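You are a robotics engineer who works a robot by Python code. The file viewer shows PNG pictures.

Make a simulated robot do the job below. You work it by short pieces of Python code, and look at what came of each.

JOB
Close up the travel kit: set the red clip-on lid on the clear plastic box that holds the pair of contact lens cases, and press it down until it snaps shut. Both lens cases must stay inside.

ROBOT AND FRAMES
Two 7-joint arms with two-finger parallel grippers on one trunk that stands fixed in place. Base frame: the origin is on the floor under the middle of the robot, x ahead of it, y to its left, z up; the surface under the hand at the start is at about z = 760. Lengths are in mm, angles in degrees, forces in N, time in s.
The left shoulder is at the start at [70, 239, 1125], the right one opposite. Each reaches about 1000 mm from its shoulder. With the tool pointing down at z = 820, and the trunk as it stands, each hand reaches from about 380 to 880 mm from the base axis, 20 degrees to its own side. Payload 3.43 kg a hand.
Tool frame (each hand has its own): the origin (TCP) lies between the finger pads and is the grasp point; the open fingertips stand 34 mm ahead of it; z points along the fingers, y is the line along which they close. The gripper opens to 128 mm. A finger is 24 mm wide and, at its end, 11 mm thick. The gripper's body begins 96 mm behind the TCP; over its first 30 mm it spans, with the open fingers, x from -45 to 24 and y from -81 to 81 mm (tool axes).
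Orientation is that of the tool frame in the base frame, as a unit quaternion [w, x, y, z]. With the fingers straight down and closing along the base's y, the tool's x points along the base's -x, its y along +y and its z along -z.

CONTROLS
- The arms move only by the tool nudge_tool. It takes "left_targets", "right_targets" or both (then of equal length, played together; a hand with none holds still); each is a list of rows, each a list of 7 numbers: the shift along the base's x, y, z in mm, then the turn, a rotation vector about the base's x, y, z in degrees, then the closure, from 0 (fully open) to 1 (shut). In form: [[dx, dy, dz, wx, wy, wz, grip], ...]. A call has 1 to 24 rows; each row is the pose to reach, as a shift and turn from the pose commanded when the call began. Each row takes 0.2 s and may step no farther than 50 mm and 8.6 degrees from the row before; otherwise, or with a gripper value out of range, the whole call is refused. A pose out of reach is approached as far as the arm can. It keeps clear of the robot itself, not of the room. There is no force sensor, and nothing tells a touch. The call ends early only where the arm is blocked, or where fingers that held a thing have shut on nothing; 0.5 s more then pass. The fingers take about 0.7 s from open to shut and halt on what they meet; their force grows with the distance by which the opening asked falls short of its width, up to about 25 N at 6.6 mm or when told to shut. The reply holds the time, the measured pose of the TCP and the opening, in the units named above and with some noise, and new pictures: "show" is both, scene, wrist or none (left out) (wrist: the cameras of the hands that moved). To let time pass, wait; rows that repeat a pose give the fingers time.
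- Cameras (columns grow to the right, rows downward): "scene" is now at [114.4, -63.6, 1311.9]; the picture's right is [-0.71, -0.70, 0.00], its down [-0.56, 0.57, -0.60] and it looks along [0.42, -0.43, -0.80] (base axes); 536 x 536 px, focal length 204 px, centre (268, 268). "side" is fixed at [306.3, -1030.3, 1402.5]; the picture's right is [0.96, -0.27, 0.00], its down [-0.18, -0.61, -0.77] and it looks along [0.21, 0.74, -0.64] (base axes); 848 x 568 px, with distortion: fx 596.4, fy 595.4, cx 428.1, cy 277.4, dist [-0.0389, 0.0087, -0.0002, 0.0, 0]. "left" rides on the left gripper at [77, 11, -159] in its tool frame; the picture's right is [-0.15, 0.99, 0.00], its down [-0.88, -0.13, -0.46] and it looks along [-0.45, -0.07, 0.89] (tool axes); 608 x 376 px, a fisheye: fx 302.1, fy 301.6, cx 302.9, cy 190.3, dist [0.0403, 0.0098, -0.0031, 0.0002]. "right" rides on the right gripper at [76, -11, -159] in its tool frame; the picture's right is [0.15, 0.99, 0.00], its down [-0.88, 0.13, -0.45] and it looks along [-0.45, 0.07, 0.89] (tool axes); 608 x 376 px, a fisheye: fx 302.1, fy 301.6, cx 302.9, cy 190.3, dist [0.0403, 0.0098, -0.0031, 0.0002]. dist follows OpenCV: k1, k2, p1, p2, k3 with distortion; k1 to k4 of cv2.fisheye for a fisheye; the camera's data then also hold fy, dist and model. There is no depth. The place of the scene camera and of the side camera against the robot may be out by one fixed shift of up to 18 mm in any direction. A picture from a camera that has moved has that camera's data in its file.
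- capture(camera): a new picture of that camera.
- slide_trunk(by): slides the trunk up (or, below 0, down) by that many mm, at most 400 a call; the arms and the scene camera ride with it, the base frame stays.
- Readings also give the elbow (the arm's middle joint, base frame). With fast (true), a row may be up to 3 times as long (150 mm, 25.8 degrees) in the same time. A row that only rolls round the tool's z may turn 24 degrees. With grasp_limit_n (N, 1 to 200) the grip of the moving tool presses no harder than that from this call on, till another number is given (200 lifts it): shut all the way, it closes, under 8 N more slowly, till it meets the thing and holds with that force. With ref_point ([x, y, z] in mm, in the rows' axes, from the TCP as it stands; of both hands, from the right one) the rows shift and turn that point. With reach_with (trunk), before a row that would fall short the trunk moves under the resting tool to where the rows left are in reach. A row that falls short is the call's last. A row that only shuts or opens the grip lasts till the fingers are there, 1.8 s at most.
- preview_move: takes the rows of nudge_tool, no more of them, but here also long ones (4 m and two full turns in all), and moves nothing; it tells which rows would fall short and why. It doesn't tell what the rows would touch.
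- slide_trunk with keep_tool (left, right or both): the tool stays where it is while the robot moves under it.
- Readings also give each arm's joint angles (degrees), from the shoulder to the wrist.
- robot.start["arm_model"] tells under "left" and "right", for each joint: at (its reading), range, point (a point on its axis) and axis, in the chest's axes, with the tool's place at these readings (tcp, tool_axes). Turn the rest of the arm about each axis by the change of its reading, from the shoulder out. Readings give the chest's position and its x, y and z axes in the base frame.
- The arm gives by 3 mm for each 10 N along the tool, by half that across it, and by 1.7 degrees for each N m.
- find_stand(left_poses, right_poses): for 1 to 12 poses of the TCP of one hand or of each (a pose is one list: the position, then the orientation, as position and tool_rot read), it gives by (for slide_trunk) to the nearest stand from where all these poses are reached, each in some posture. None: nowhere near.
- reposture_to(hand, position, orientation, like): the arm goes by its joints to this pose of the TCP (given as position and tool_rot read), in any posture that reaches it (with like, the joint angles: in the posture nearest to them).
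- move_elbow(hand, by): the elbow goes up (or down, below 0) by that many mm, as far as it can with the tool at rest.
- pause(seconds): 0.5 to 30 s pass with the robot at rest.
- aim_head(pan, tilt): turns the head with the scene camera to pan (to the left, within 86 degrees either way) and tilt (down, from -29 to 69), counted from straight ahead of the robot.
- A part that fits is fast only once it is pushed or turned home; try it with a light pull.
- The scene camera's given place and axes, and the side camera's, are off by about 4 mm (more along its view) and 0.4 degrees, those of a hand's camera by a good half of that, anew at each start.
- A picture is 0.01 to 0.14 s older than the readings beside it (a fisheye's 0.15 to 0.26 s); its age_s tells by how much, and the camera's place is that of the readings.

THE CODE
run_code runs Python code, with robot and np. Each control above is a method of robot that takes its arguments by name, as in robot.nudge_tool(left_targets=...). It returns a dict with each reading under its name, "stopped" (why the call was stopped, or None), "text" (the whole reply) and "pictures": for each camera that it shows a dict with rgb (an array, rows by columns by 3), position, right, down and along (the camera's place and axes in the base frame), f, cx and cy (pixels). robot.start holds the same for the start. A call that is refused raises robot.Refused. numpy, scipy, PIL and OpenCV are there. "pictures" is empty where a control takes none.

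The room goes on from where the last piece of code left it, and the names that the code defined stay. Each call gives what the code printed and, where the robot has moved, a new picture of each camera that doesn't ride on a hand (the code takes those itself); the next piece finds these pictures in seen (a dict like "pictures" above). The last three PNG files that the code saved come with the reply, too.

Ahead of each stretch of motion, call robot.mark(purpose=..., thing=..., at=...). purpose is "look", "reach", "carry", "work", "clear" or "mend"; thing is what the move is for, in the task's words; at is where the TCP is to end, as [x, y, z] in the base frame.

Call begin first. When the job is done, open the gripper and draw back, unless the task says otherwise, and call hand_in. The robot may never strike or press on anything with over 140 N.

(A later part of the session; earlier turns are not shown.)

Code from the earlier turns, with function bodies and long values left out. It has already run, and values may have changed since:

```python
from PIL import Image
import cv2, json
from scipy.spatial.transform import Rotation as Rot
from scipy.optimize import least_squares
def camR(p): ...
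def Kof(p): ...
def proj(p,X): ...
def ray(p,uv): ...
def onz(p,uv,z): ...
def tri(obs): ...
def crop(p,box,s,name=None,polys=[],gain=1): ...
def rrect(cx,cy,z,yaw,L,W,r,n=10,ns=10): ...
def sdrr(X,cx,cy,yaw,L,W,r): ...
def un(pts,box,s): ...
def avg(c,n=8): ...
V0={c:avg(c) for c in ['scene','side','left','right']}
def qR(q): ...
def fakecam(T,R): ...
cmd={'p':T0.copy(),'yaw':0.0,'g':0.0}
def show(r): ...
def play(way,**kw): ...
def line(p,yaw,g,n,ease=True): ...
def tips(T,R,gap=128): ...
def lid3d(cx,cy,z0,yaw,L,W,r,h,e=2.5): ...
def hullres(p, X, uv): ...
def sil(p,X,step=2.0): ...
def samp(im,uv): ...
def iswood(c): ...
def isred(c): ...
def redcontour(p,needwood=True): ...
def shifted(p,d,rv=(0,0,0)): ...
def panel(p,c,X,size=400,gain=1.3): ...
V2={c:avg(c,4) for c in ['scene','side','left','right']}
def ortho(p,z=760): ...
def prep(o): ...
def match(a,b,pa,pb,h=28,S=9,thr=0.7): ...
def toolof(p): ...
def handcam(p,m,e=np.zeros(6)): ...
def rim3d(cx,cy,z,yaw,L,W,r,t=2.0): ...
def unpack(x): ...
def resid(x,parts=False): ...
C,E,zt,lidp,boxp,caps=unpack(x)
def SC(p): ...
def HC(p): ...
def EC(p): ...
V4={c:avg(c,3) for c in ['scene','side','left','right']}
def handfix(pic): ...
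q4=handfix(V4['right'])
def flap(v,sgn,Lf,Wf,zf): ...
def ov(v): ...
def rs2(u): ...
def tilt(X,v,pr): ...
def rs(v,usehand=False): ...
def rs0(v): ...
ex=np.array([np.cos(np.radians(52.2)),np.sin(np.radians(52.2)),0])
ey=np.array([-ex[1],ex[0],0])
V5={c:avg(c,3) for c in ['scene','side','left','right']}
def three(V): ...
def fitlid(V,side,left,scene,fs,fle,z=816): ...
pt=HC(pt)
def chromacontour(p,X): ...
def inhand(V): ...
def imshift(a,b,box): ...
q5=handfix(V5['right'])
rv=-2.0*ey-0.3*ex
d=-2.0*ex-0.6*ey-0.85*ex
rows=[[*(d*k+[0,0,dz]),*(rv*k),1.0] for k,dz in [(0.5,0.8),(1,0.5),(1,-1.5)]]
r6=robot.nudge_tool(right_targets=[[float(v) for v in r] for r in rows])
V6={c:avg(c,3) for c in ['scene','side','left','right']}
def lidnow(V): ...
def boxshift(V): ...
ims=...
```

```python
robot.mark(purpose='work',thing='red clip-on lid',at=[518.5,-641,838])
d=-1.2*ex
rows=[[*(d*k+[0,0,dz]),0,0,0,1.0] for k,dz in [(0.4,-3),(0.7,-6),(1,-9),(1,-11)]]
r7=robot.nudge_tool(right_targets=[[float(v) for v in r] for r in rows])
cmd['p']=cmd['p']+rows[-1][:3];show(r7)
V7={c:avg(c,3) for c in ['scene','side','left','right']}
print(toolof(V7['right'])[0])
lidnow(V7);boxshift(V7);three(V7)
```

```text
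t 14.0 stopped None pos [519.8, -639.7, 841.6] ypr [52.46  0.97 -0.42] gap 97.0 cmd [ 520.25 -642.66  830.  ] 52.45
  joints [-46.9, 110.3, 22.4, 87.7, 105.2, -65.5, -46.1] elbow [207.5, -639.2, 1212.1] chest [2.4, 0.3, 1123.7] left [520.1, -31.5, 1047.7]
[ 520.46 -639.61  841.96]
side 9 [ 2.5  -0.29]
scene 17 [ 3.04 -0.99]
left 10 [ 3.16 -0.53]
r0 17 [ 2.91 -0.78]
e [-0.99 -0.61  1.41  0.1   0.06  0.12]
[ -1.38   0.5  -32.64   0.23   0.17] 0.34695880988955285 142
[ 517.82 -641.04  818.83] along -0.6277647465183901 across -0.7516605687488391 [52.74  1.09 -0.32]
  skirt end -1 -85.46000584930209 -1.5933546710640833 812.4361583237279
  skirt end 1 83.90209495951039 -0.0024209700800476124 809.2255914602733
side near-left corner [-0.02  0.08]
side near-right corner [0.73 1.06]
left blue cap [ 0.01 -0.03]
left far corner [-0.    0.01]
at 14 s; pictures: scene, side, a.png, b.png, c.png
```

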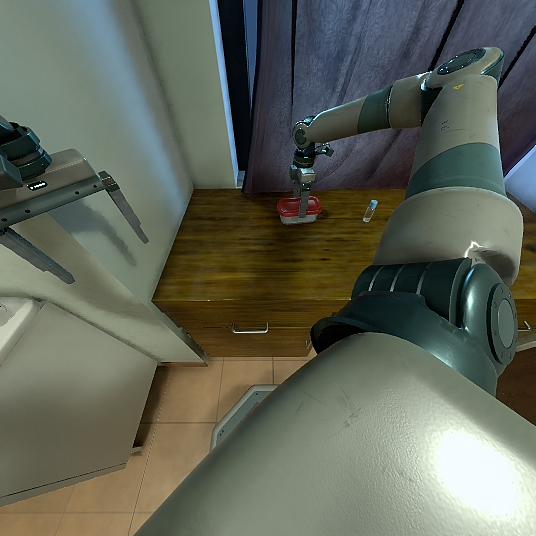

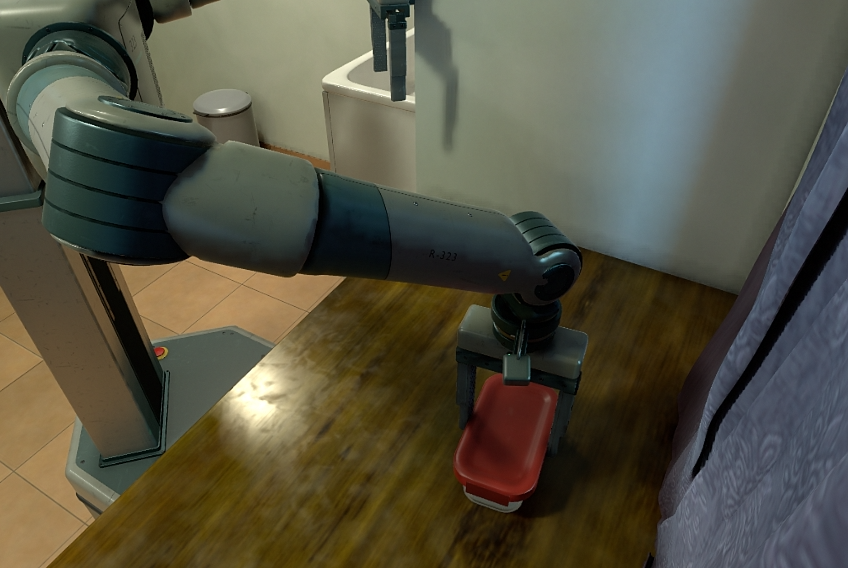

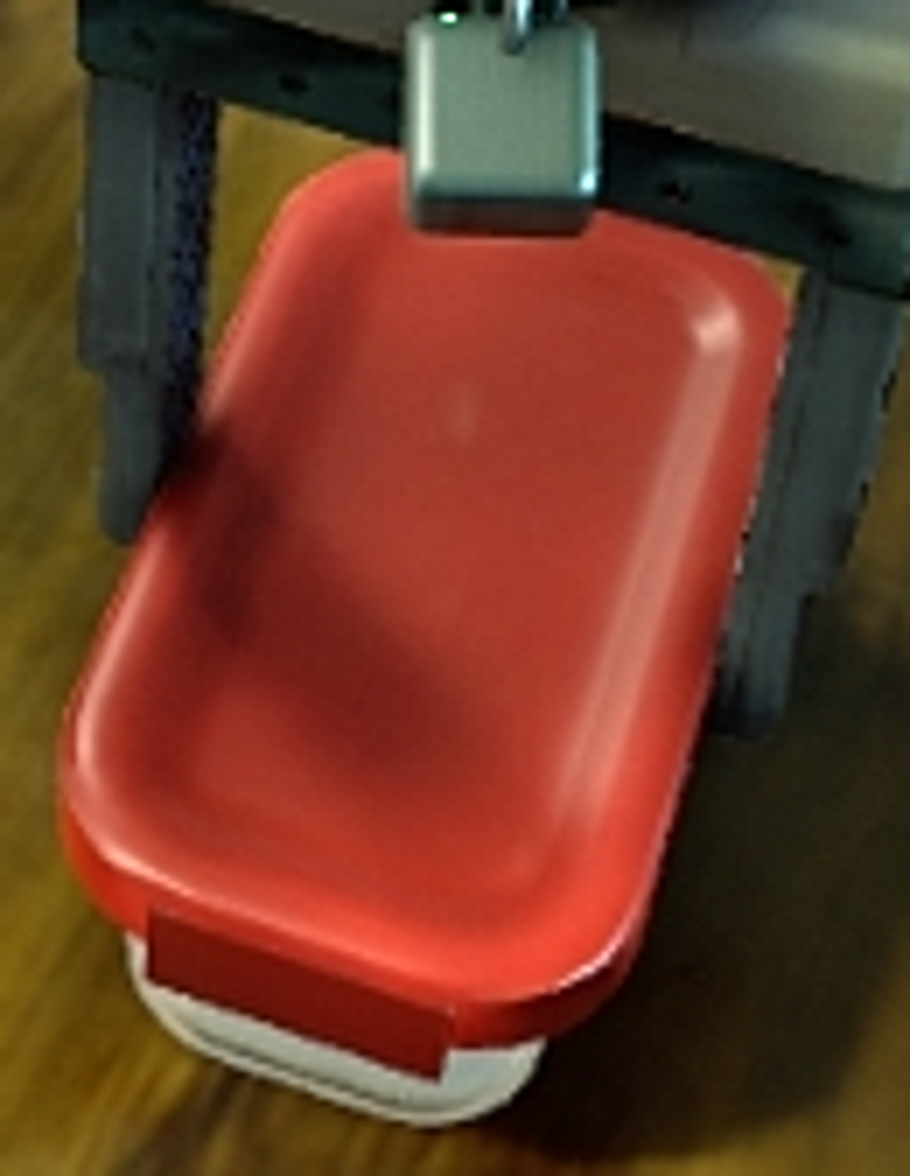

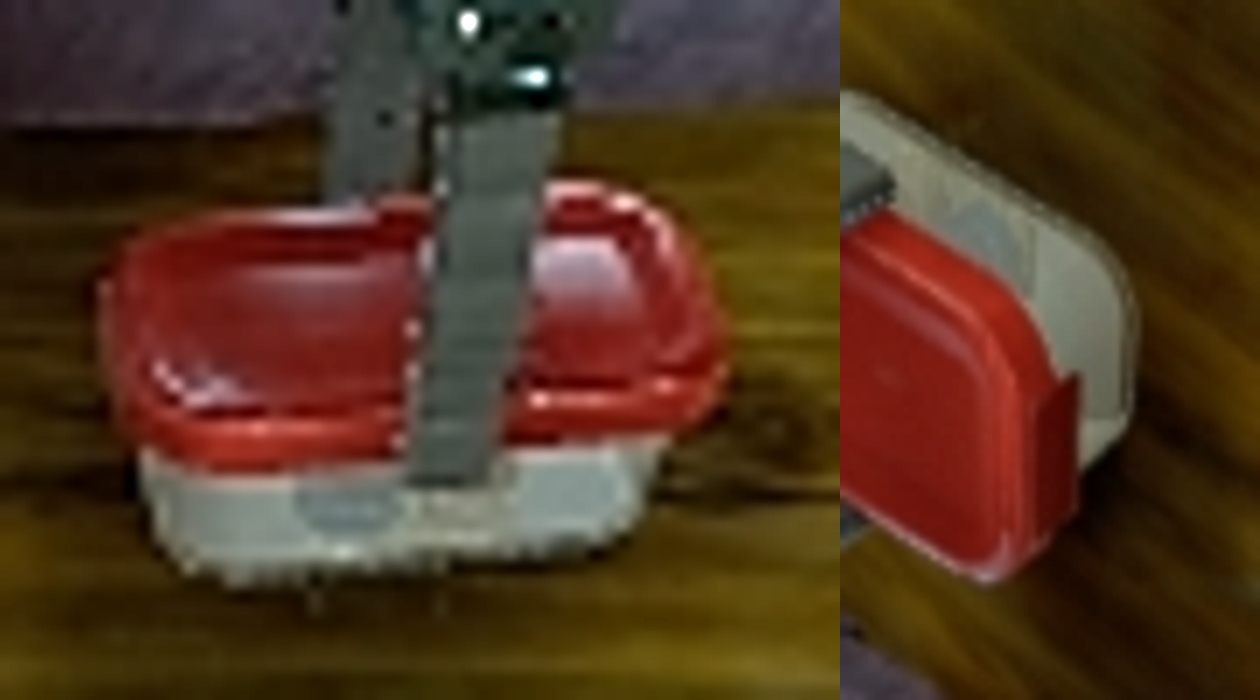

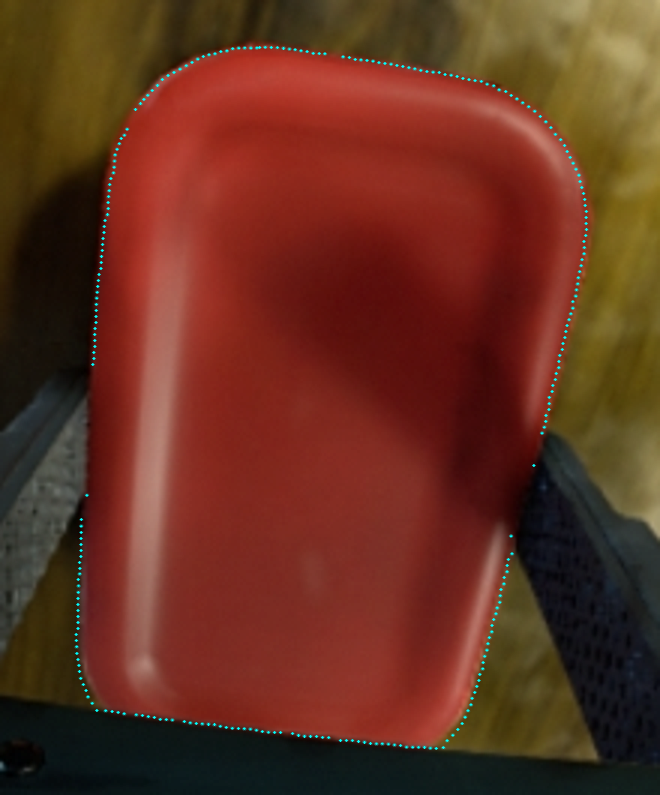

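```python
ims=[crop(V['side'],(450,470,535,520),8,None,[],1.8) for V in (V0,V4,V5,V6,V7)];ims.append(ims[0]*0)
Image.fromarray(np.vstack([np.hstack(ims[0:2]),np.hstack(ims[2:4]),np.hstack(ims[4:6])])).save('a.png')
ims=[crop(V['left'],(0,130,50,220),7,None,[],1.8) for V in (V4,V5,V6,V7)]
Image.fromarray(np.hstack(ims)).save('b.png')
ims=[crop(V['scene'],(272,190,328,230),12,None,[],1.5) for V in (V2,V5,V6,V7)]
Image.fromarray(np.vstack([np.hstack(ims[0:2]),np.hstack(ims[2:4])])).save('c.png')
```

```text
at 14 s; pictures: a.png, b.png, c.png
```

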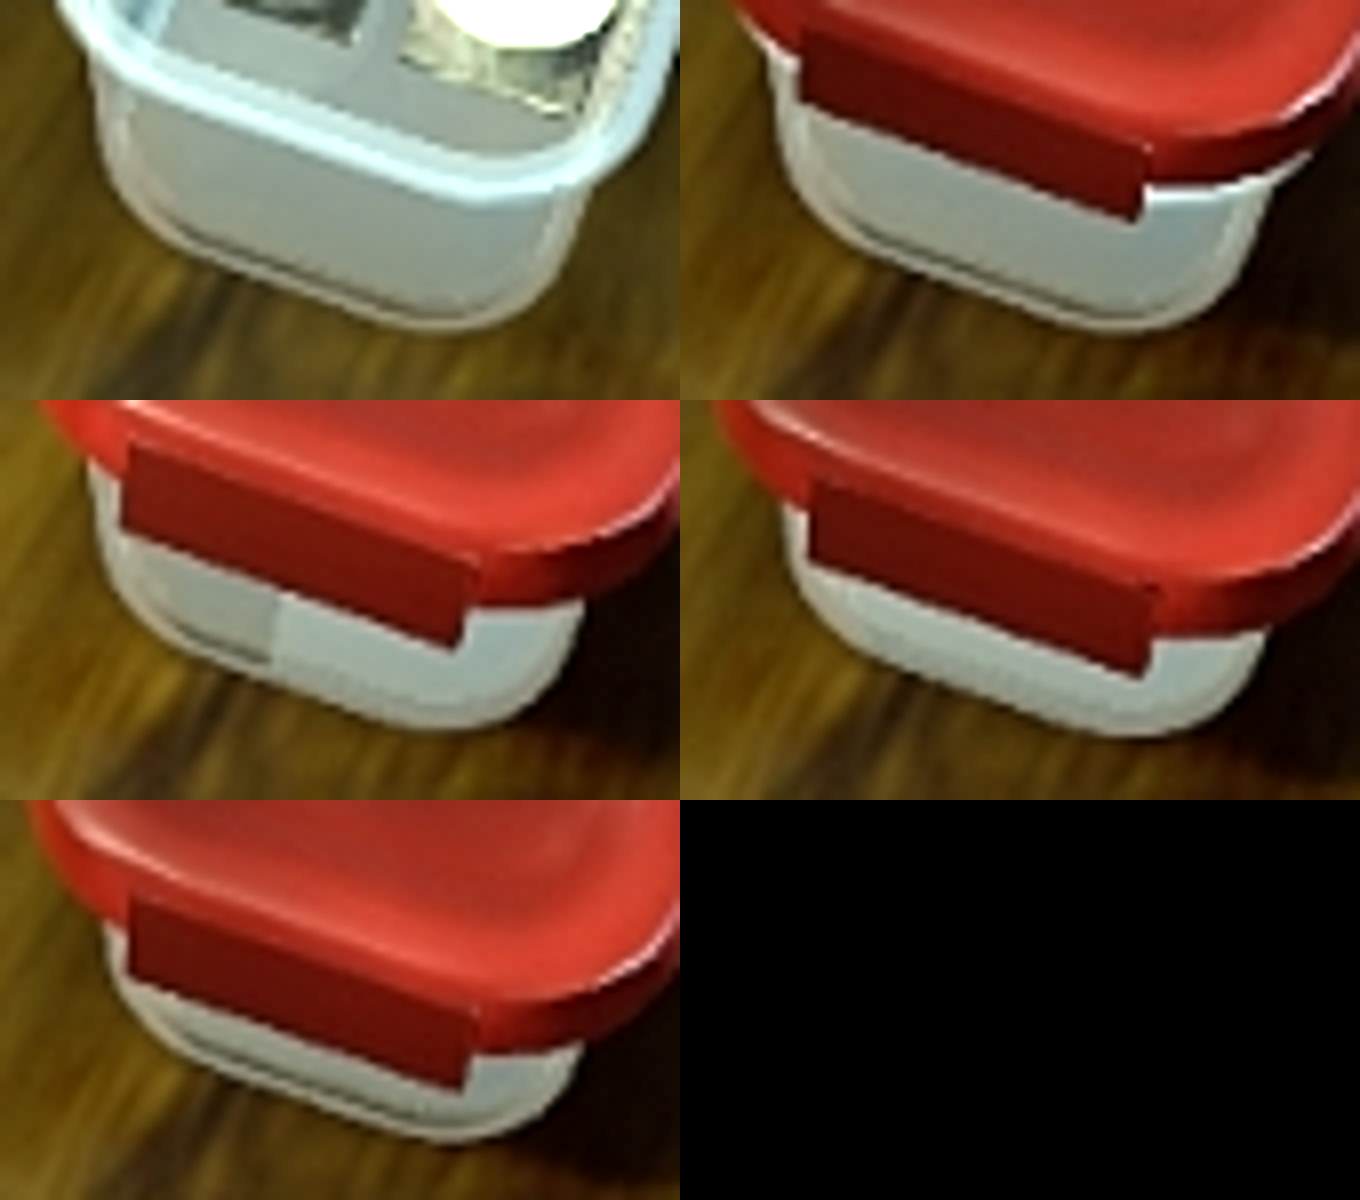

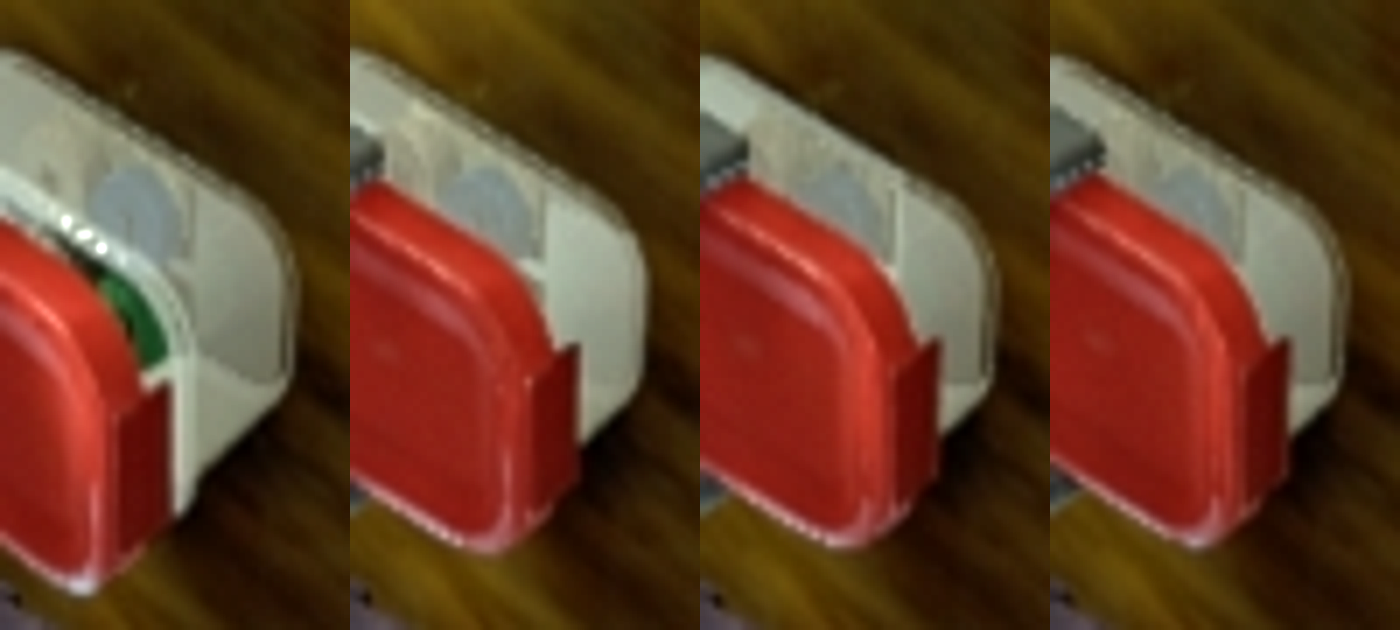

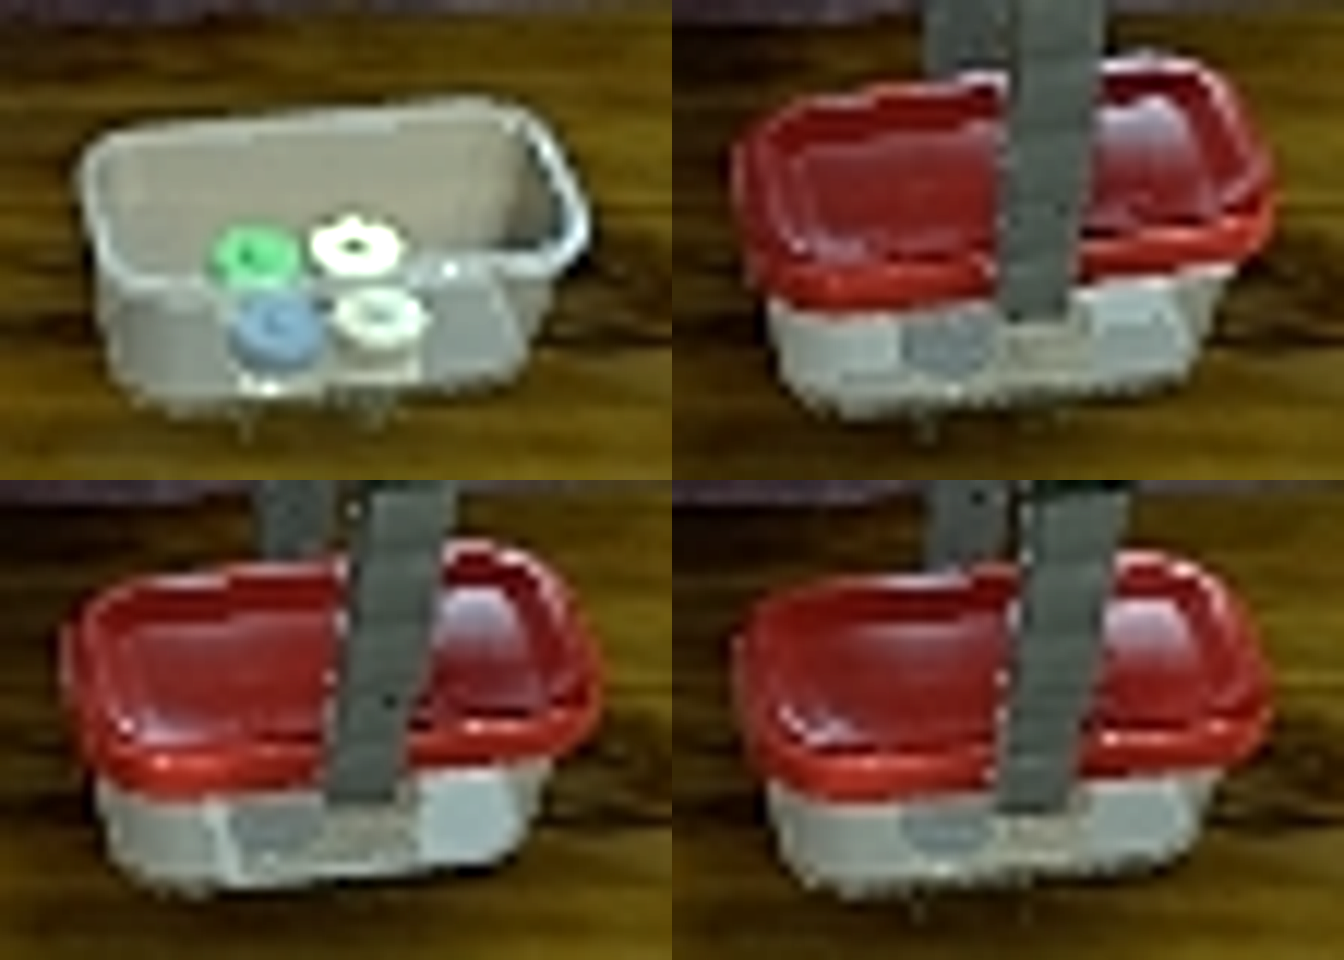

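```python
u7=fitlid(V7,un([(400,148),(340,161),(285,197),(240,300),(205,390),(115,580),(72,695),(57,790),(72,865),(115,922),(490,1050),(550,1038),(605,1002),(638,950),(672,825),(703,710),(790,308),(755,262)],(445,352),7),
 un(np.array([(890,213),(950,251),(1000,282),(1040,335),(850,500),(900,541),(950,573),(990,584),(1030,563)])-[840,0],(0,125),7),
 un([(190,216),(300,203),(400,194),(560,178),(630,181),(690,228),(724,398),(680,430),(560,446),(350,465),(200,472),(150,457),(115,250)],(270,183),14),
 un([(148,978),(443,1083)],(445,352),7),un(np.array([(1080,372),(1078,510)])-[840,0],(0,125),7))
robot.mark(purpose='work',thing='red clip-on lid',at=[519,-640.5,839])
rows=[[0,0,dz,0,0,0,1.0] for dz in (-3,-6)]
r8=robot.nudge_tool(right_targets=[[float(v) for v in r] for r in rows])
cmd['p']=cmd['p']+rows[-1][:3];show(r8)
V8={c:avg(c,3) for c in ['scene','side','left','right']}
print(toolof(V8['right'])[0])
lidnow(V8);three(V8)
print('flap shift side',imshift(V7['side'],V8['side'],(498,494,514,509)),'left',imshift(V7['left'],V8['left'],(24,172,38,190)))
```

```text
[ 517.35 -641.97  811.97   52.55    0.86   -0.2 ] 7.701551686240434 [0.33 0.42 0.58 0.25 0.43 0.63]
t 14.8 stopped None pos [519.7, -639.8, 838.5] ypr [52.36  1.28 -0.26] gap 97.6 cmd [ 520.25 -642.66  824.  ] 52.45
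  joints [-47.8, 110.7, 22.5, 87.4, 105.3, -65.0, -46.0] elbow [207.9, -634.5, 1212.5] chest [1.4, -0.1, 1126.0] left [520.1, -31.2, 1047.5]
[ 519.24 -639.44  838.14]
side 10 [ 1.37 -0.6 ]
scene 18 [ 1.91 -1.02]
left 11 [ 2.01 -0.73]
r0 18 [ 1.6  -0.97]
e [-0.12 -0.11  1.31  0.07  0.04  0.03]
[ -1.46   0.54 -29.68   0.32  -0.65] 0.3645244092780275 138
[ 517.45 -640.63  817.86] along -0.5325732426098044 across -0.210118746383543 [52.72  0.63 -0.28]
  skirt end -1 -85.3110593307758 -1.0131901207008613 810.78595768535
  skirt end 1 84.07196088473093 0.5142259180423924 808.9367787005573
flap shift side [-0.    0.07] left [-0.14  0.01]
at 15 s; pictures: scene, side, a.png, b.png, c.png
```

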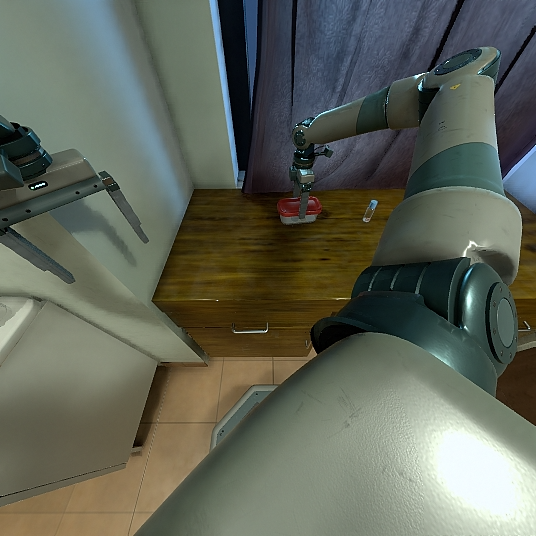

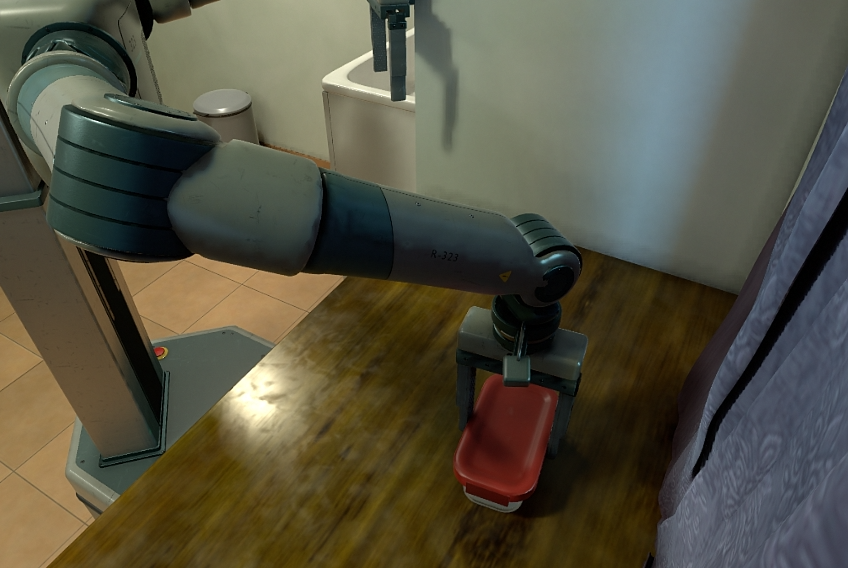

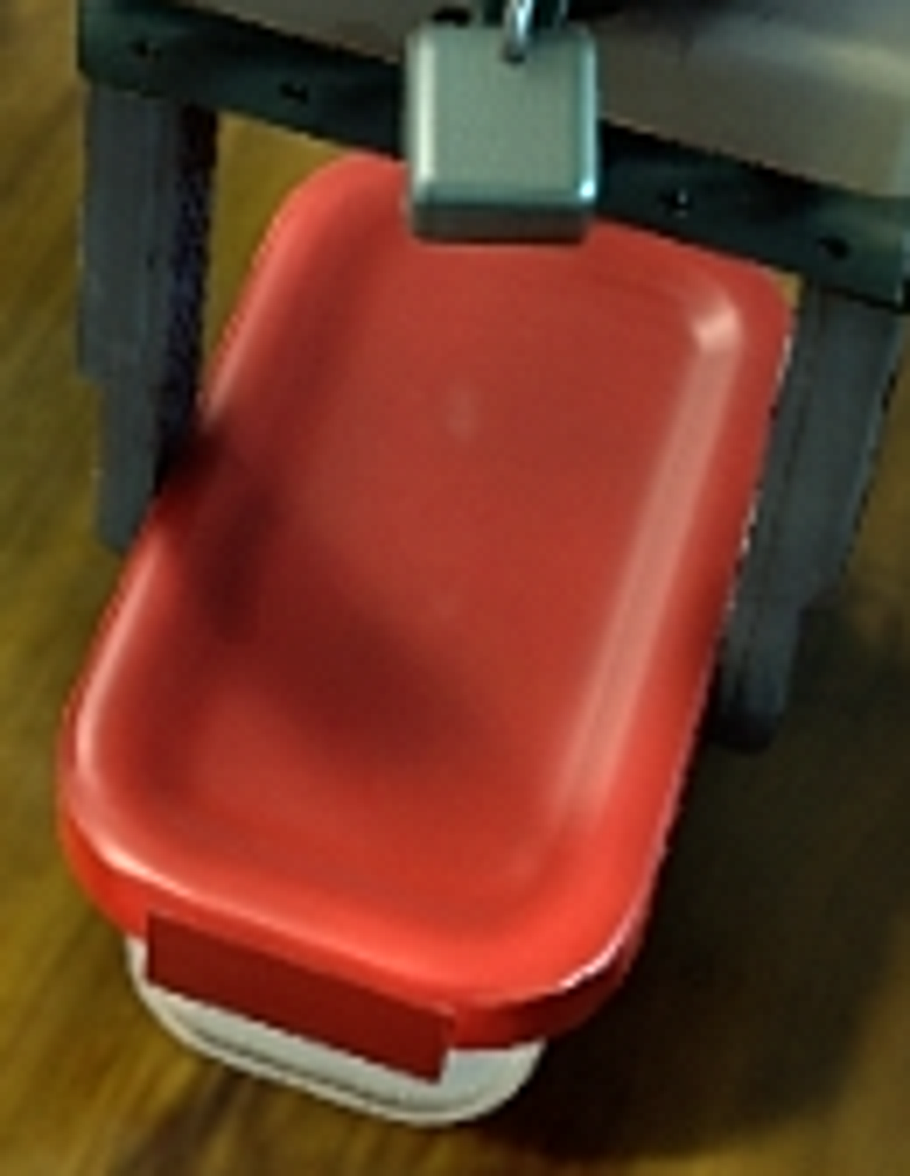

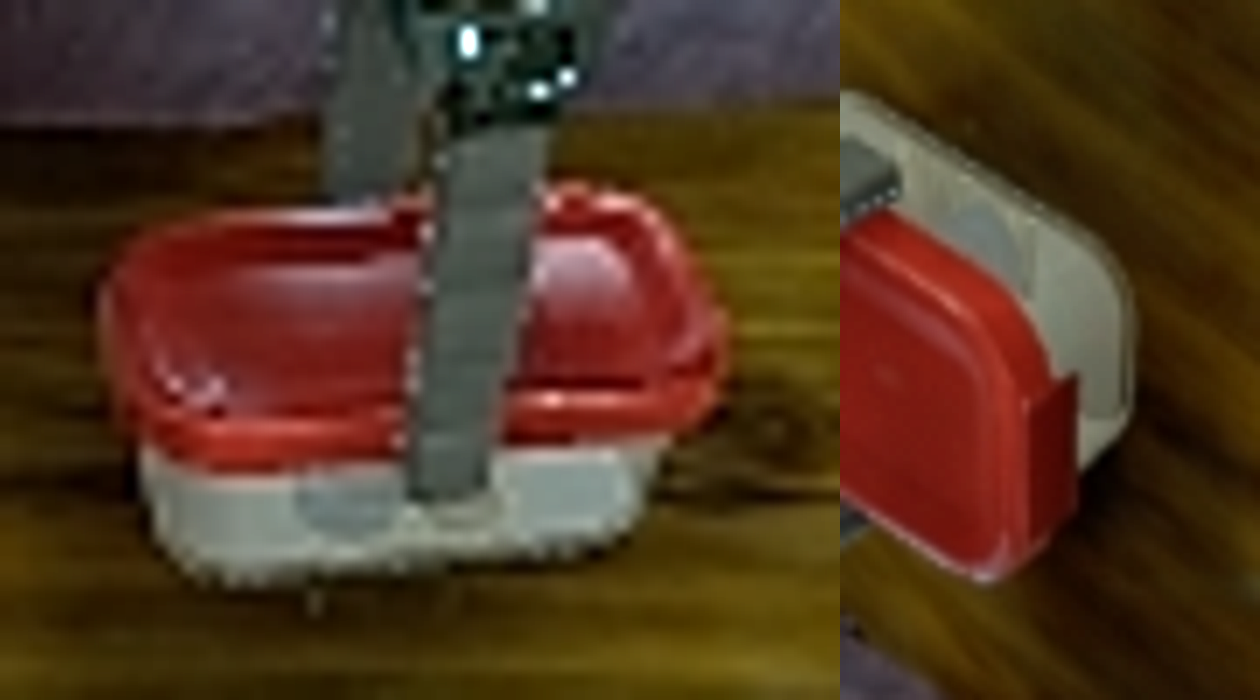

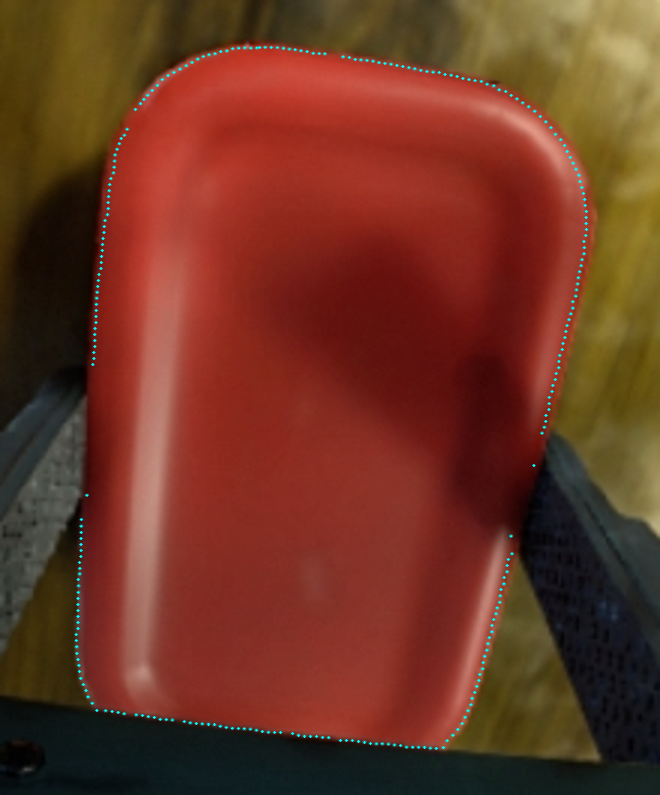

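```python
robot.mark(purpose='work',thing='red clip-on lid',at=[519,-640.5,848])
rows=[[*(ex*k+[0,0,dz]),0,0,0,1.0] for k,dz in ((0.5,7),(1,14),(1,19),(1,23))]
r9=robot.nudge_tool(right_targets=[[float(v) for v in r] for r in rows])
cmd['p']=cmd['p']+rows[-1][:3];show(r9)
V9={c:avg(c,3) for c in ['scene','side','left','right']}
lidnow(V9)
ims=[crop(V['side'],(445,430,555,525),6,None,[],1.8) for V in (V8,V9)]
Image.fromarray(np.hstack(ims)).save('a.png')
ims=[crop(V['left'],(0,125,60,225),9,None,[],1.8) for V in (V8,V9)]
Image.fromarray(np.hstack(ims)).save('b.png')
ims=[crop(V['scene'],(272,185,328,230),12,None,[],1.5) for V in (V8,V9)]
Image.fromarray(np.hstack(ims)).save('c.png')
```

```text
t 16.1 stopped None pos [518.3, -641.6, 847.8] ypr [52.36  1.38 -0.21] gap 97.1 cmd [ 520.86 -641.87  847.  ] 52.45
  joints [-45.1, 110.2, 21.9, 88.4, 104.7, -66.8, -45.4] elbow [204.3, -635.5, 1216.6] chest [3.6, -2.2, 1123.8] left [521.4, -32.1, 1048.1]
side 10 [ 0.78 -0.33]
scene 18 [ 1.02 -0.04]
left 11 [0.95 0.3 ]
r0 18 [ 0.65 -0.03]
e [-0.65  0.59 -0.1  -0.01  0.    0.  ]
[ -1.56   0.47 -28.5    0.27  -0.85] 0.2921858362204604 136
[ 517.56 -642.44  827.93] along -1.8933275738211213 across -1.4121555575042108 [52.66  0.56 -0.35]
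  skirt end -1 -86.66492408818814 -2.1363096734462634 820.7683565891651
  skirt end 1 82.72149432799189 -0.7879039972334307 819.1001065266305
at 16 s; pictures: scene, side, a.png, b.png, c.png
```

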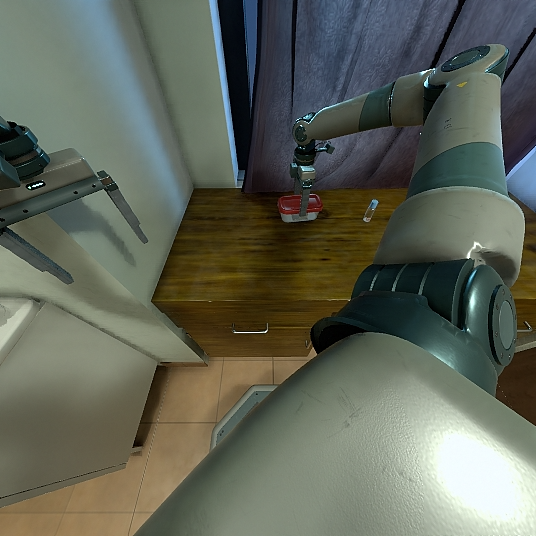

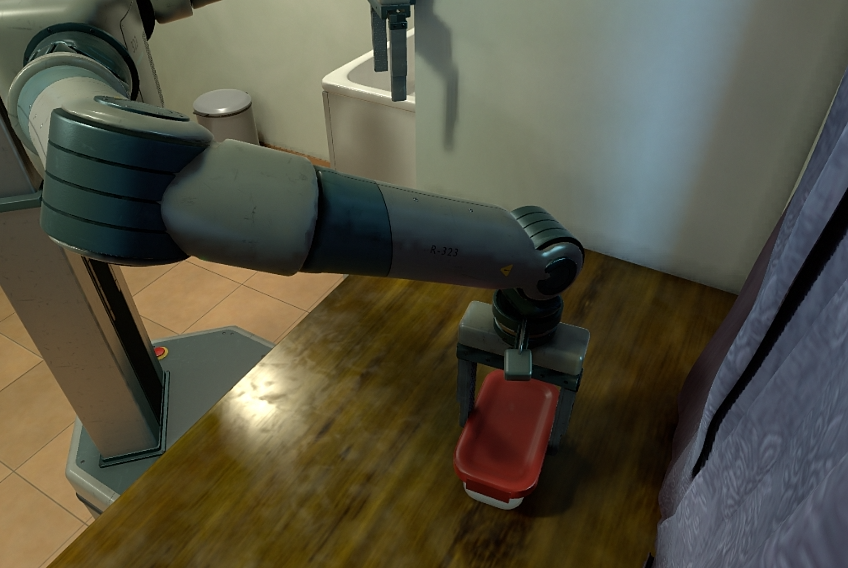

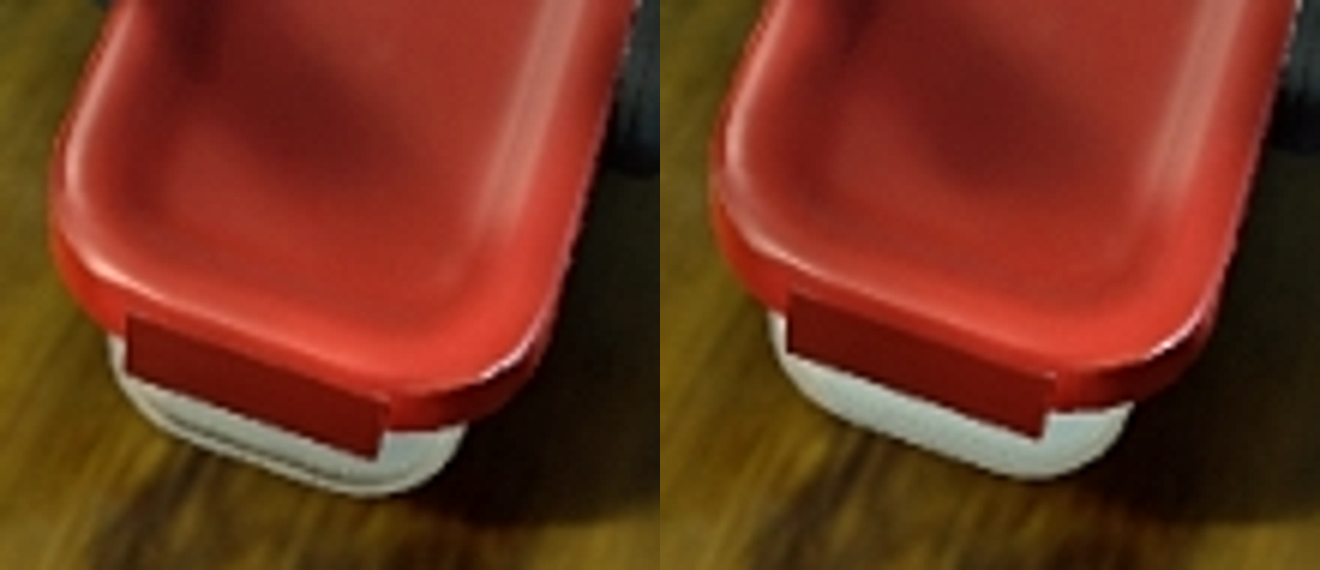

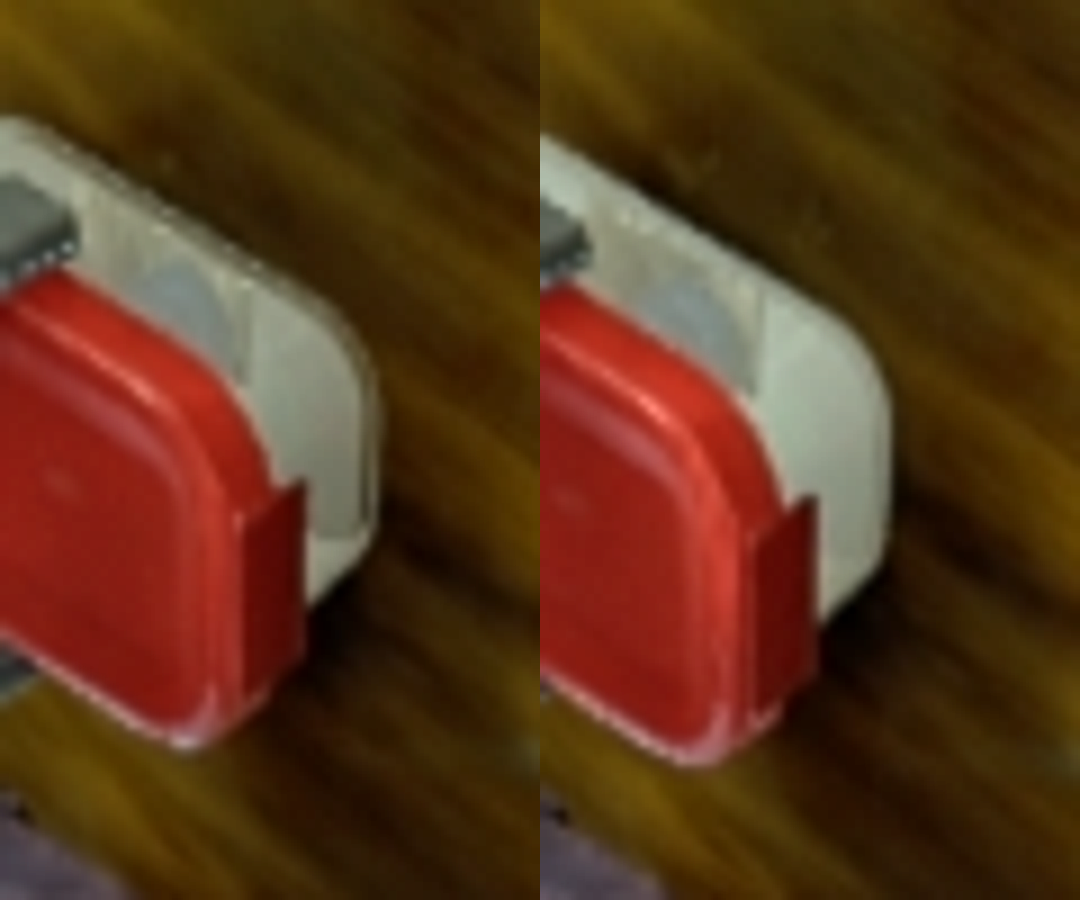

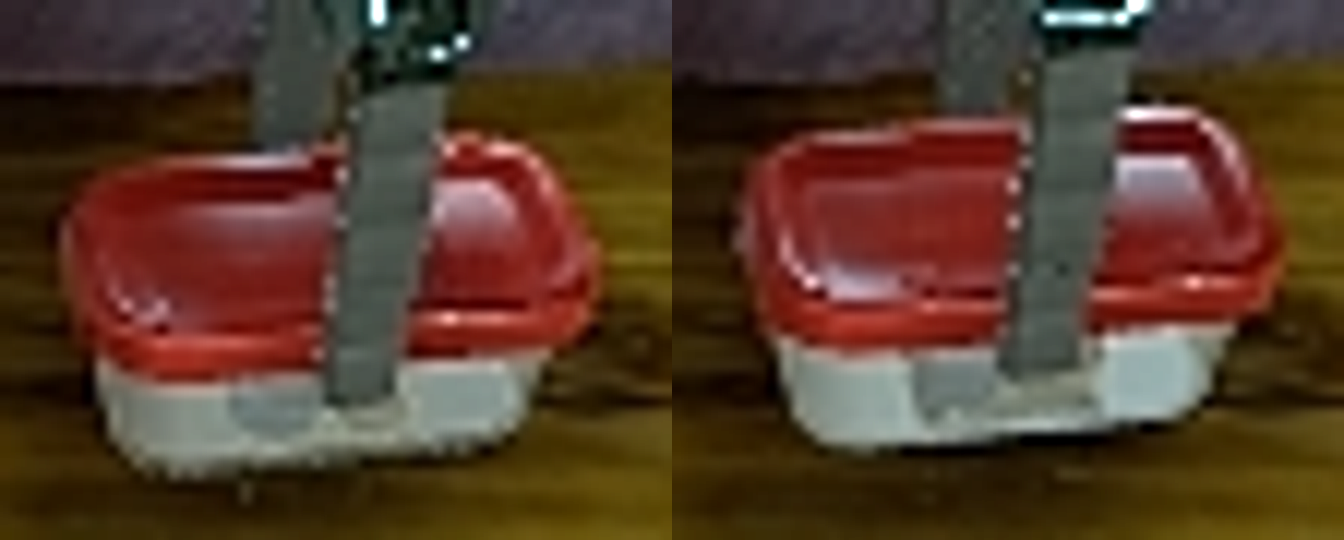

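```python
def body(sh):
    L0,W0,r0,L1,W1,e=sh
    return np.vstack([rrect(0,0,0,0,L0-2*e,W0-2*e,max(r0-e,1),10,0),rrect(0,0,0.3*e,0,L0-0.6*e,W0-0.6*e,r0-0.3*e,10,0),rrect(0,0,e,0,L0,W0,r0,10,0),rrect(0,0,56,0,L1,W1,r0+2,10,0)])
def place(X,u): return Rot.from_euler('ZYX',u[3:6],degrees=True).apply(X-[0,0,59])+u[:3]
def boxedges(p,X):
    im=p['frgb']; S=sil(p,X,2.5); uv=proj(p,S); t=np.roll(uv,-1,0)-np.roll(uv,1,0); n=np.c_[t[:,1],-t[:,0]]; n/=np.linalg.norm(n,axis=1)[:,None]
    if np.mean(((uv-uv.mean(0))*n).sum(1))<0:n=-n
    s=np.linspace(-4,4,33);out=[]
    for a,b in zip(uv,n):
        if a[0]<4: continue
        pr=samp(im,a+s[:,None]*b); v=pr[:,2]
        if isred(pr[:20]).any() or v[:12].max()<45 or v[-1]>25: continue
        k=np.where(v>v[-1]+0.35*(v[:20].max()-v[-1]))[0][-1]
        if k<31: out.append(a+b*s[k])
    return np.array(out)
def camsof(V): return [dict(C['side'],rgb=V['side']['rgb'],frgb=V['side']['frgb']),dict(C['left'],rgb=V['left']['rgb'],frgb=V['left']['frgb']),dict(C['scene'],rgb=V['scene']['rgb'],frgb=V['scene']['frgb'])]
u0=np.r_[boxp[:4],0,0]; sh=np.array([146,74,20,156,84,5.])
cs=camsof(V4)
for it in range(3):
    ed=[boxedges(p,place(body(sh),u0)) for p in cs]
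    g=least_squares(lambda s:np.r_[np.concatenate([hullres(p,place(body(s),u0),e) for p,e in zip(cs,ed)]),(s-[146,74,20,156,84,5])/5],sh,loss='soft_l1',f_scale=0.4);sh=g.x
print(sh,np.std(g.fun))
def boxpose(V,dz=0):
    cs=camsof(V);u=u0+[0,0,dz,0,0,0]
    for it in range(3):
        ed=[boxedges(p,place(body(sh),u)) for p in cs]
        g=least_squares(lambda u:np.concatenate([hullres(p,place(body(sh),u),e) for p,e in zip(cs,ed)]),u,loss='soft_l1',f_scale=0.4);u=g.x
    print(u,round(np.std(g.fun),2),0.4*np.sqrt(np.diag(np.linalg.inv(g.jac.T@g.jac))))
    return u,np.hstack([panel(p,e,place(body(sh),u),420,1.6) for p,e in zip(cs,ed)])
res=[boxpose(V,dz) for V,dz in((V4,0),(V5,0),(V6,0),(V7,0),(V8,0),(V9,10))]
Image.fromarray(np.vstack([res[i][1] for i in (0,4,5)])).save('a.png')
```

```text
[145.54  72.62  21.34 154.09  80.38   5.67] 0.2771735715666083
[ 517.69 -640.85  819.13   52.54   -0.64    1.56] 0.23 [0.3  0.24 0.17 0.27 0.35 0.66]
[ 516.81 -640.1   819.33   52.56   -0.73    0.13] 0.2 [0.45 0.35 0.2  0.38 0.42 0.97]
[ 518.12 -641.75  818.95   54.01   -1.7     2.19] 0.21 [0.46 0.37 0.24 0.46 0.51 1.07]
[ 518.33 -642.09  818.55   53.37   -1.02    1.76] 0.31 [0.46 0.35 0.22 0.44 0.47 1.03]
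[ 518.4  -642.41  818.65   53.76   -1.53    2.64] 0.21 [0.46 0.35 0.24 0.43 0.46 1.01]
[ 517.16 -642.37  827.89   53.19   -0.47    0.43] 0.25 [0.44 0.32 0.2  0.4  0.47 0.96]
at 16 s; pictures: a.png
```

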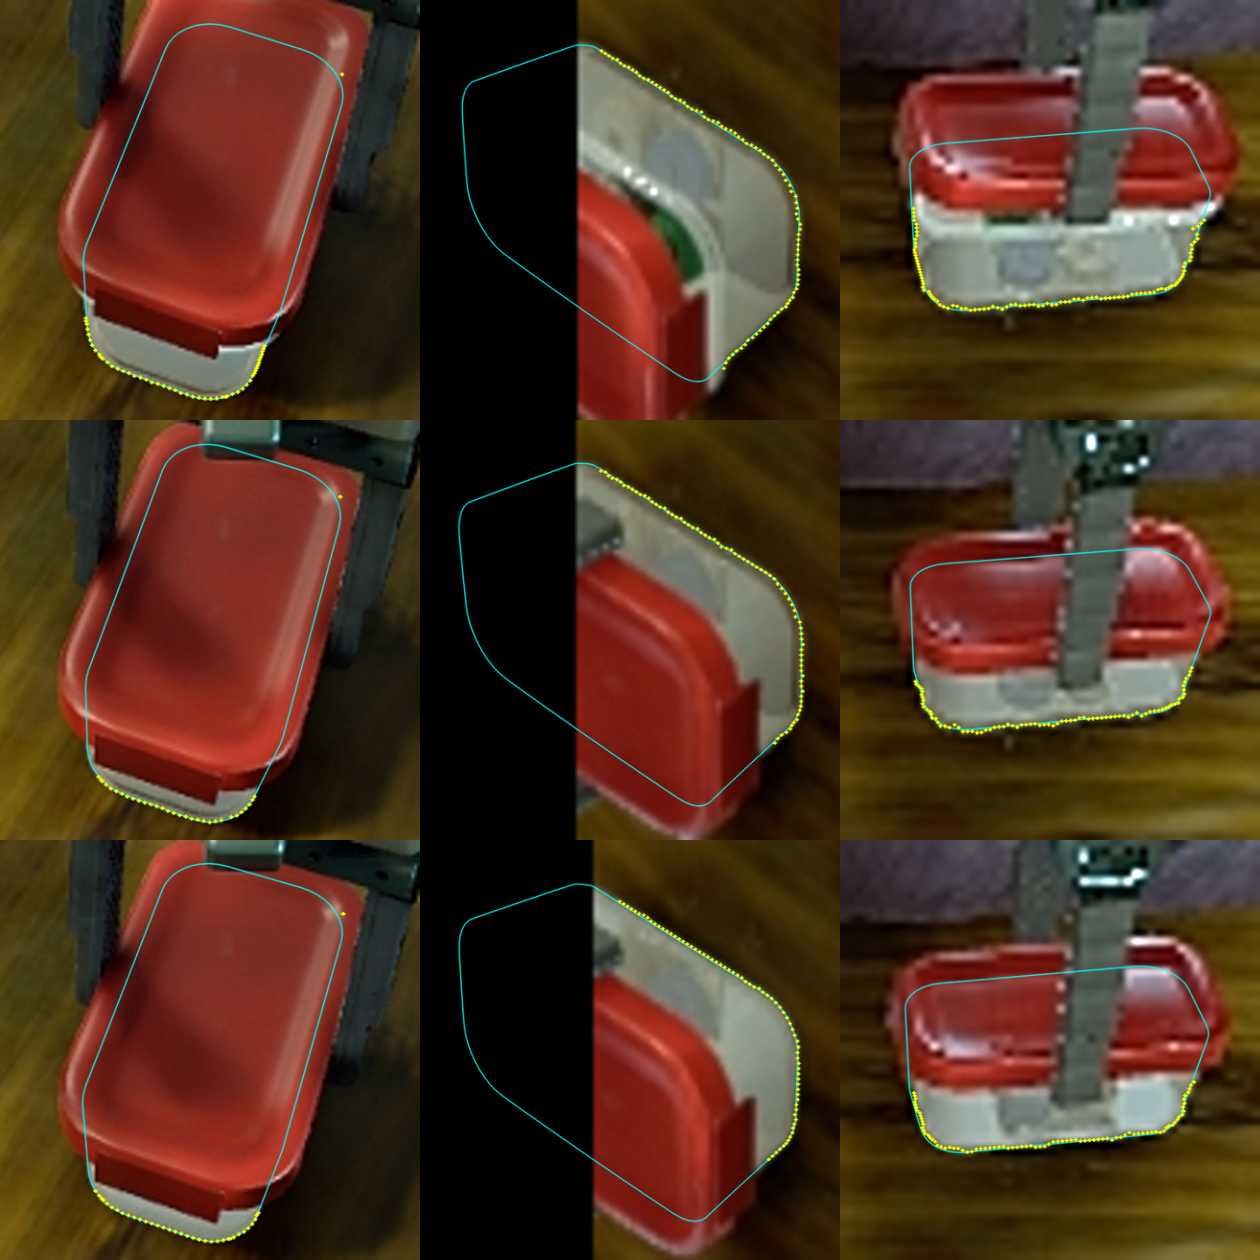

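```python
robot.mark(purpose='carry',thing='clear plastic box with its lid',at=[518.5,-641.5,837.5])
p0=cmd['p'].copy();y=cmd['yaw']
r10=play([np.r_[p0+[0,0,dz],y,1.0] for dz in (-4.5,-8.5,-10.8)])
robot.mark(purpose='clear',thing='red clip-on lid',at=[488,-611,968])
p0=cmd['p'].copy()
r11=play([np.r_[p0,y,0.0]]+[np.r_[p0+d,y,0.0] for d in ([0,0,12],[0,0,36],[-5,5,68],[-16,16,100],[-26,26,121],[-30,30,130])])
V11={c:avg(c,3) for c in ['scene','side','left','right']}
print('flap vs pressed: side',imshift(V8['side'],V11['side'],(498,494,514,509)),'box',imshift(V8['side'],V11['side'],(502,508,522,517)))
crop(V11['side'],(440,360,580,525),6,'a.png',[],1.7)
A=crop(V11['scene'],(270,183,330,233),14,None,[],1.5);B=crop(V11['left'],(0,125,60,225),7,None,[],1.6)
Image.fromarray(np.hstack([A,B])).save('b.png')
crop(V11['right'],(0,0,608,376),2,'c.png',[],1.4)
```

```text
t 16.9 stopped None pos [518.0, -641.4, 839.4] ypr [52.36  1.38 -0.47] gap 97.1 cmd [ 520.86 -641.87  836.2 ] 52.45
  joints [-46.5, 110.3, 21.9, 88.4, 104.6, -65.4, -45.2] elbow [206.0, -638.8, 1211.8] chest [3.5, -2.2, 1123.9] left [521.5, -32.0, 1047.9]
t 19.3 stopped None pos [488.9, -611.3, 967.9] ypr [52.36  1.33 -0.37] gap 127.7 cmd [ 490.86 -611.87  966.2 ] 52.45
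  joints [-25.0, 105.9, 22.0, 97.1, 102.6, -85.2, -39.3] elbow [150.1, -648.4, 1228.1] chest [4.3, -3.0, 1126.3] left [521.6, -32.1, 1047.6]
flap vs pressed: side [-0.27  0.37] box [-0.03  0.61]
at 19 s; pictures: scene, side, a.png, b.png, c.png
```

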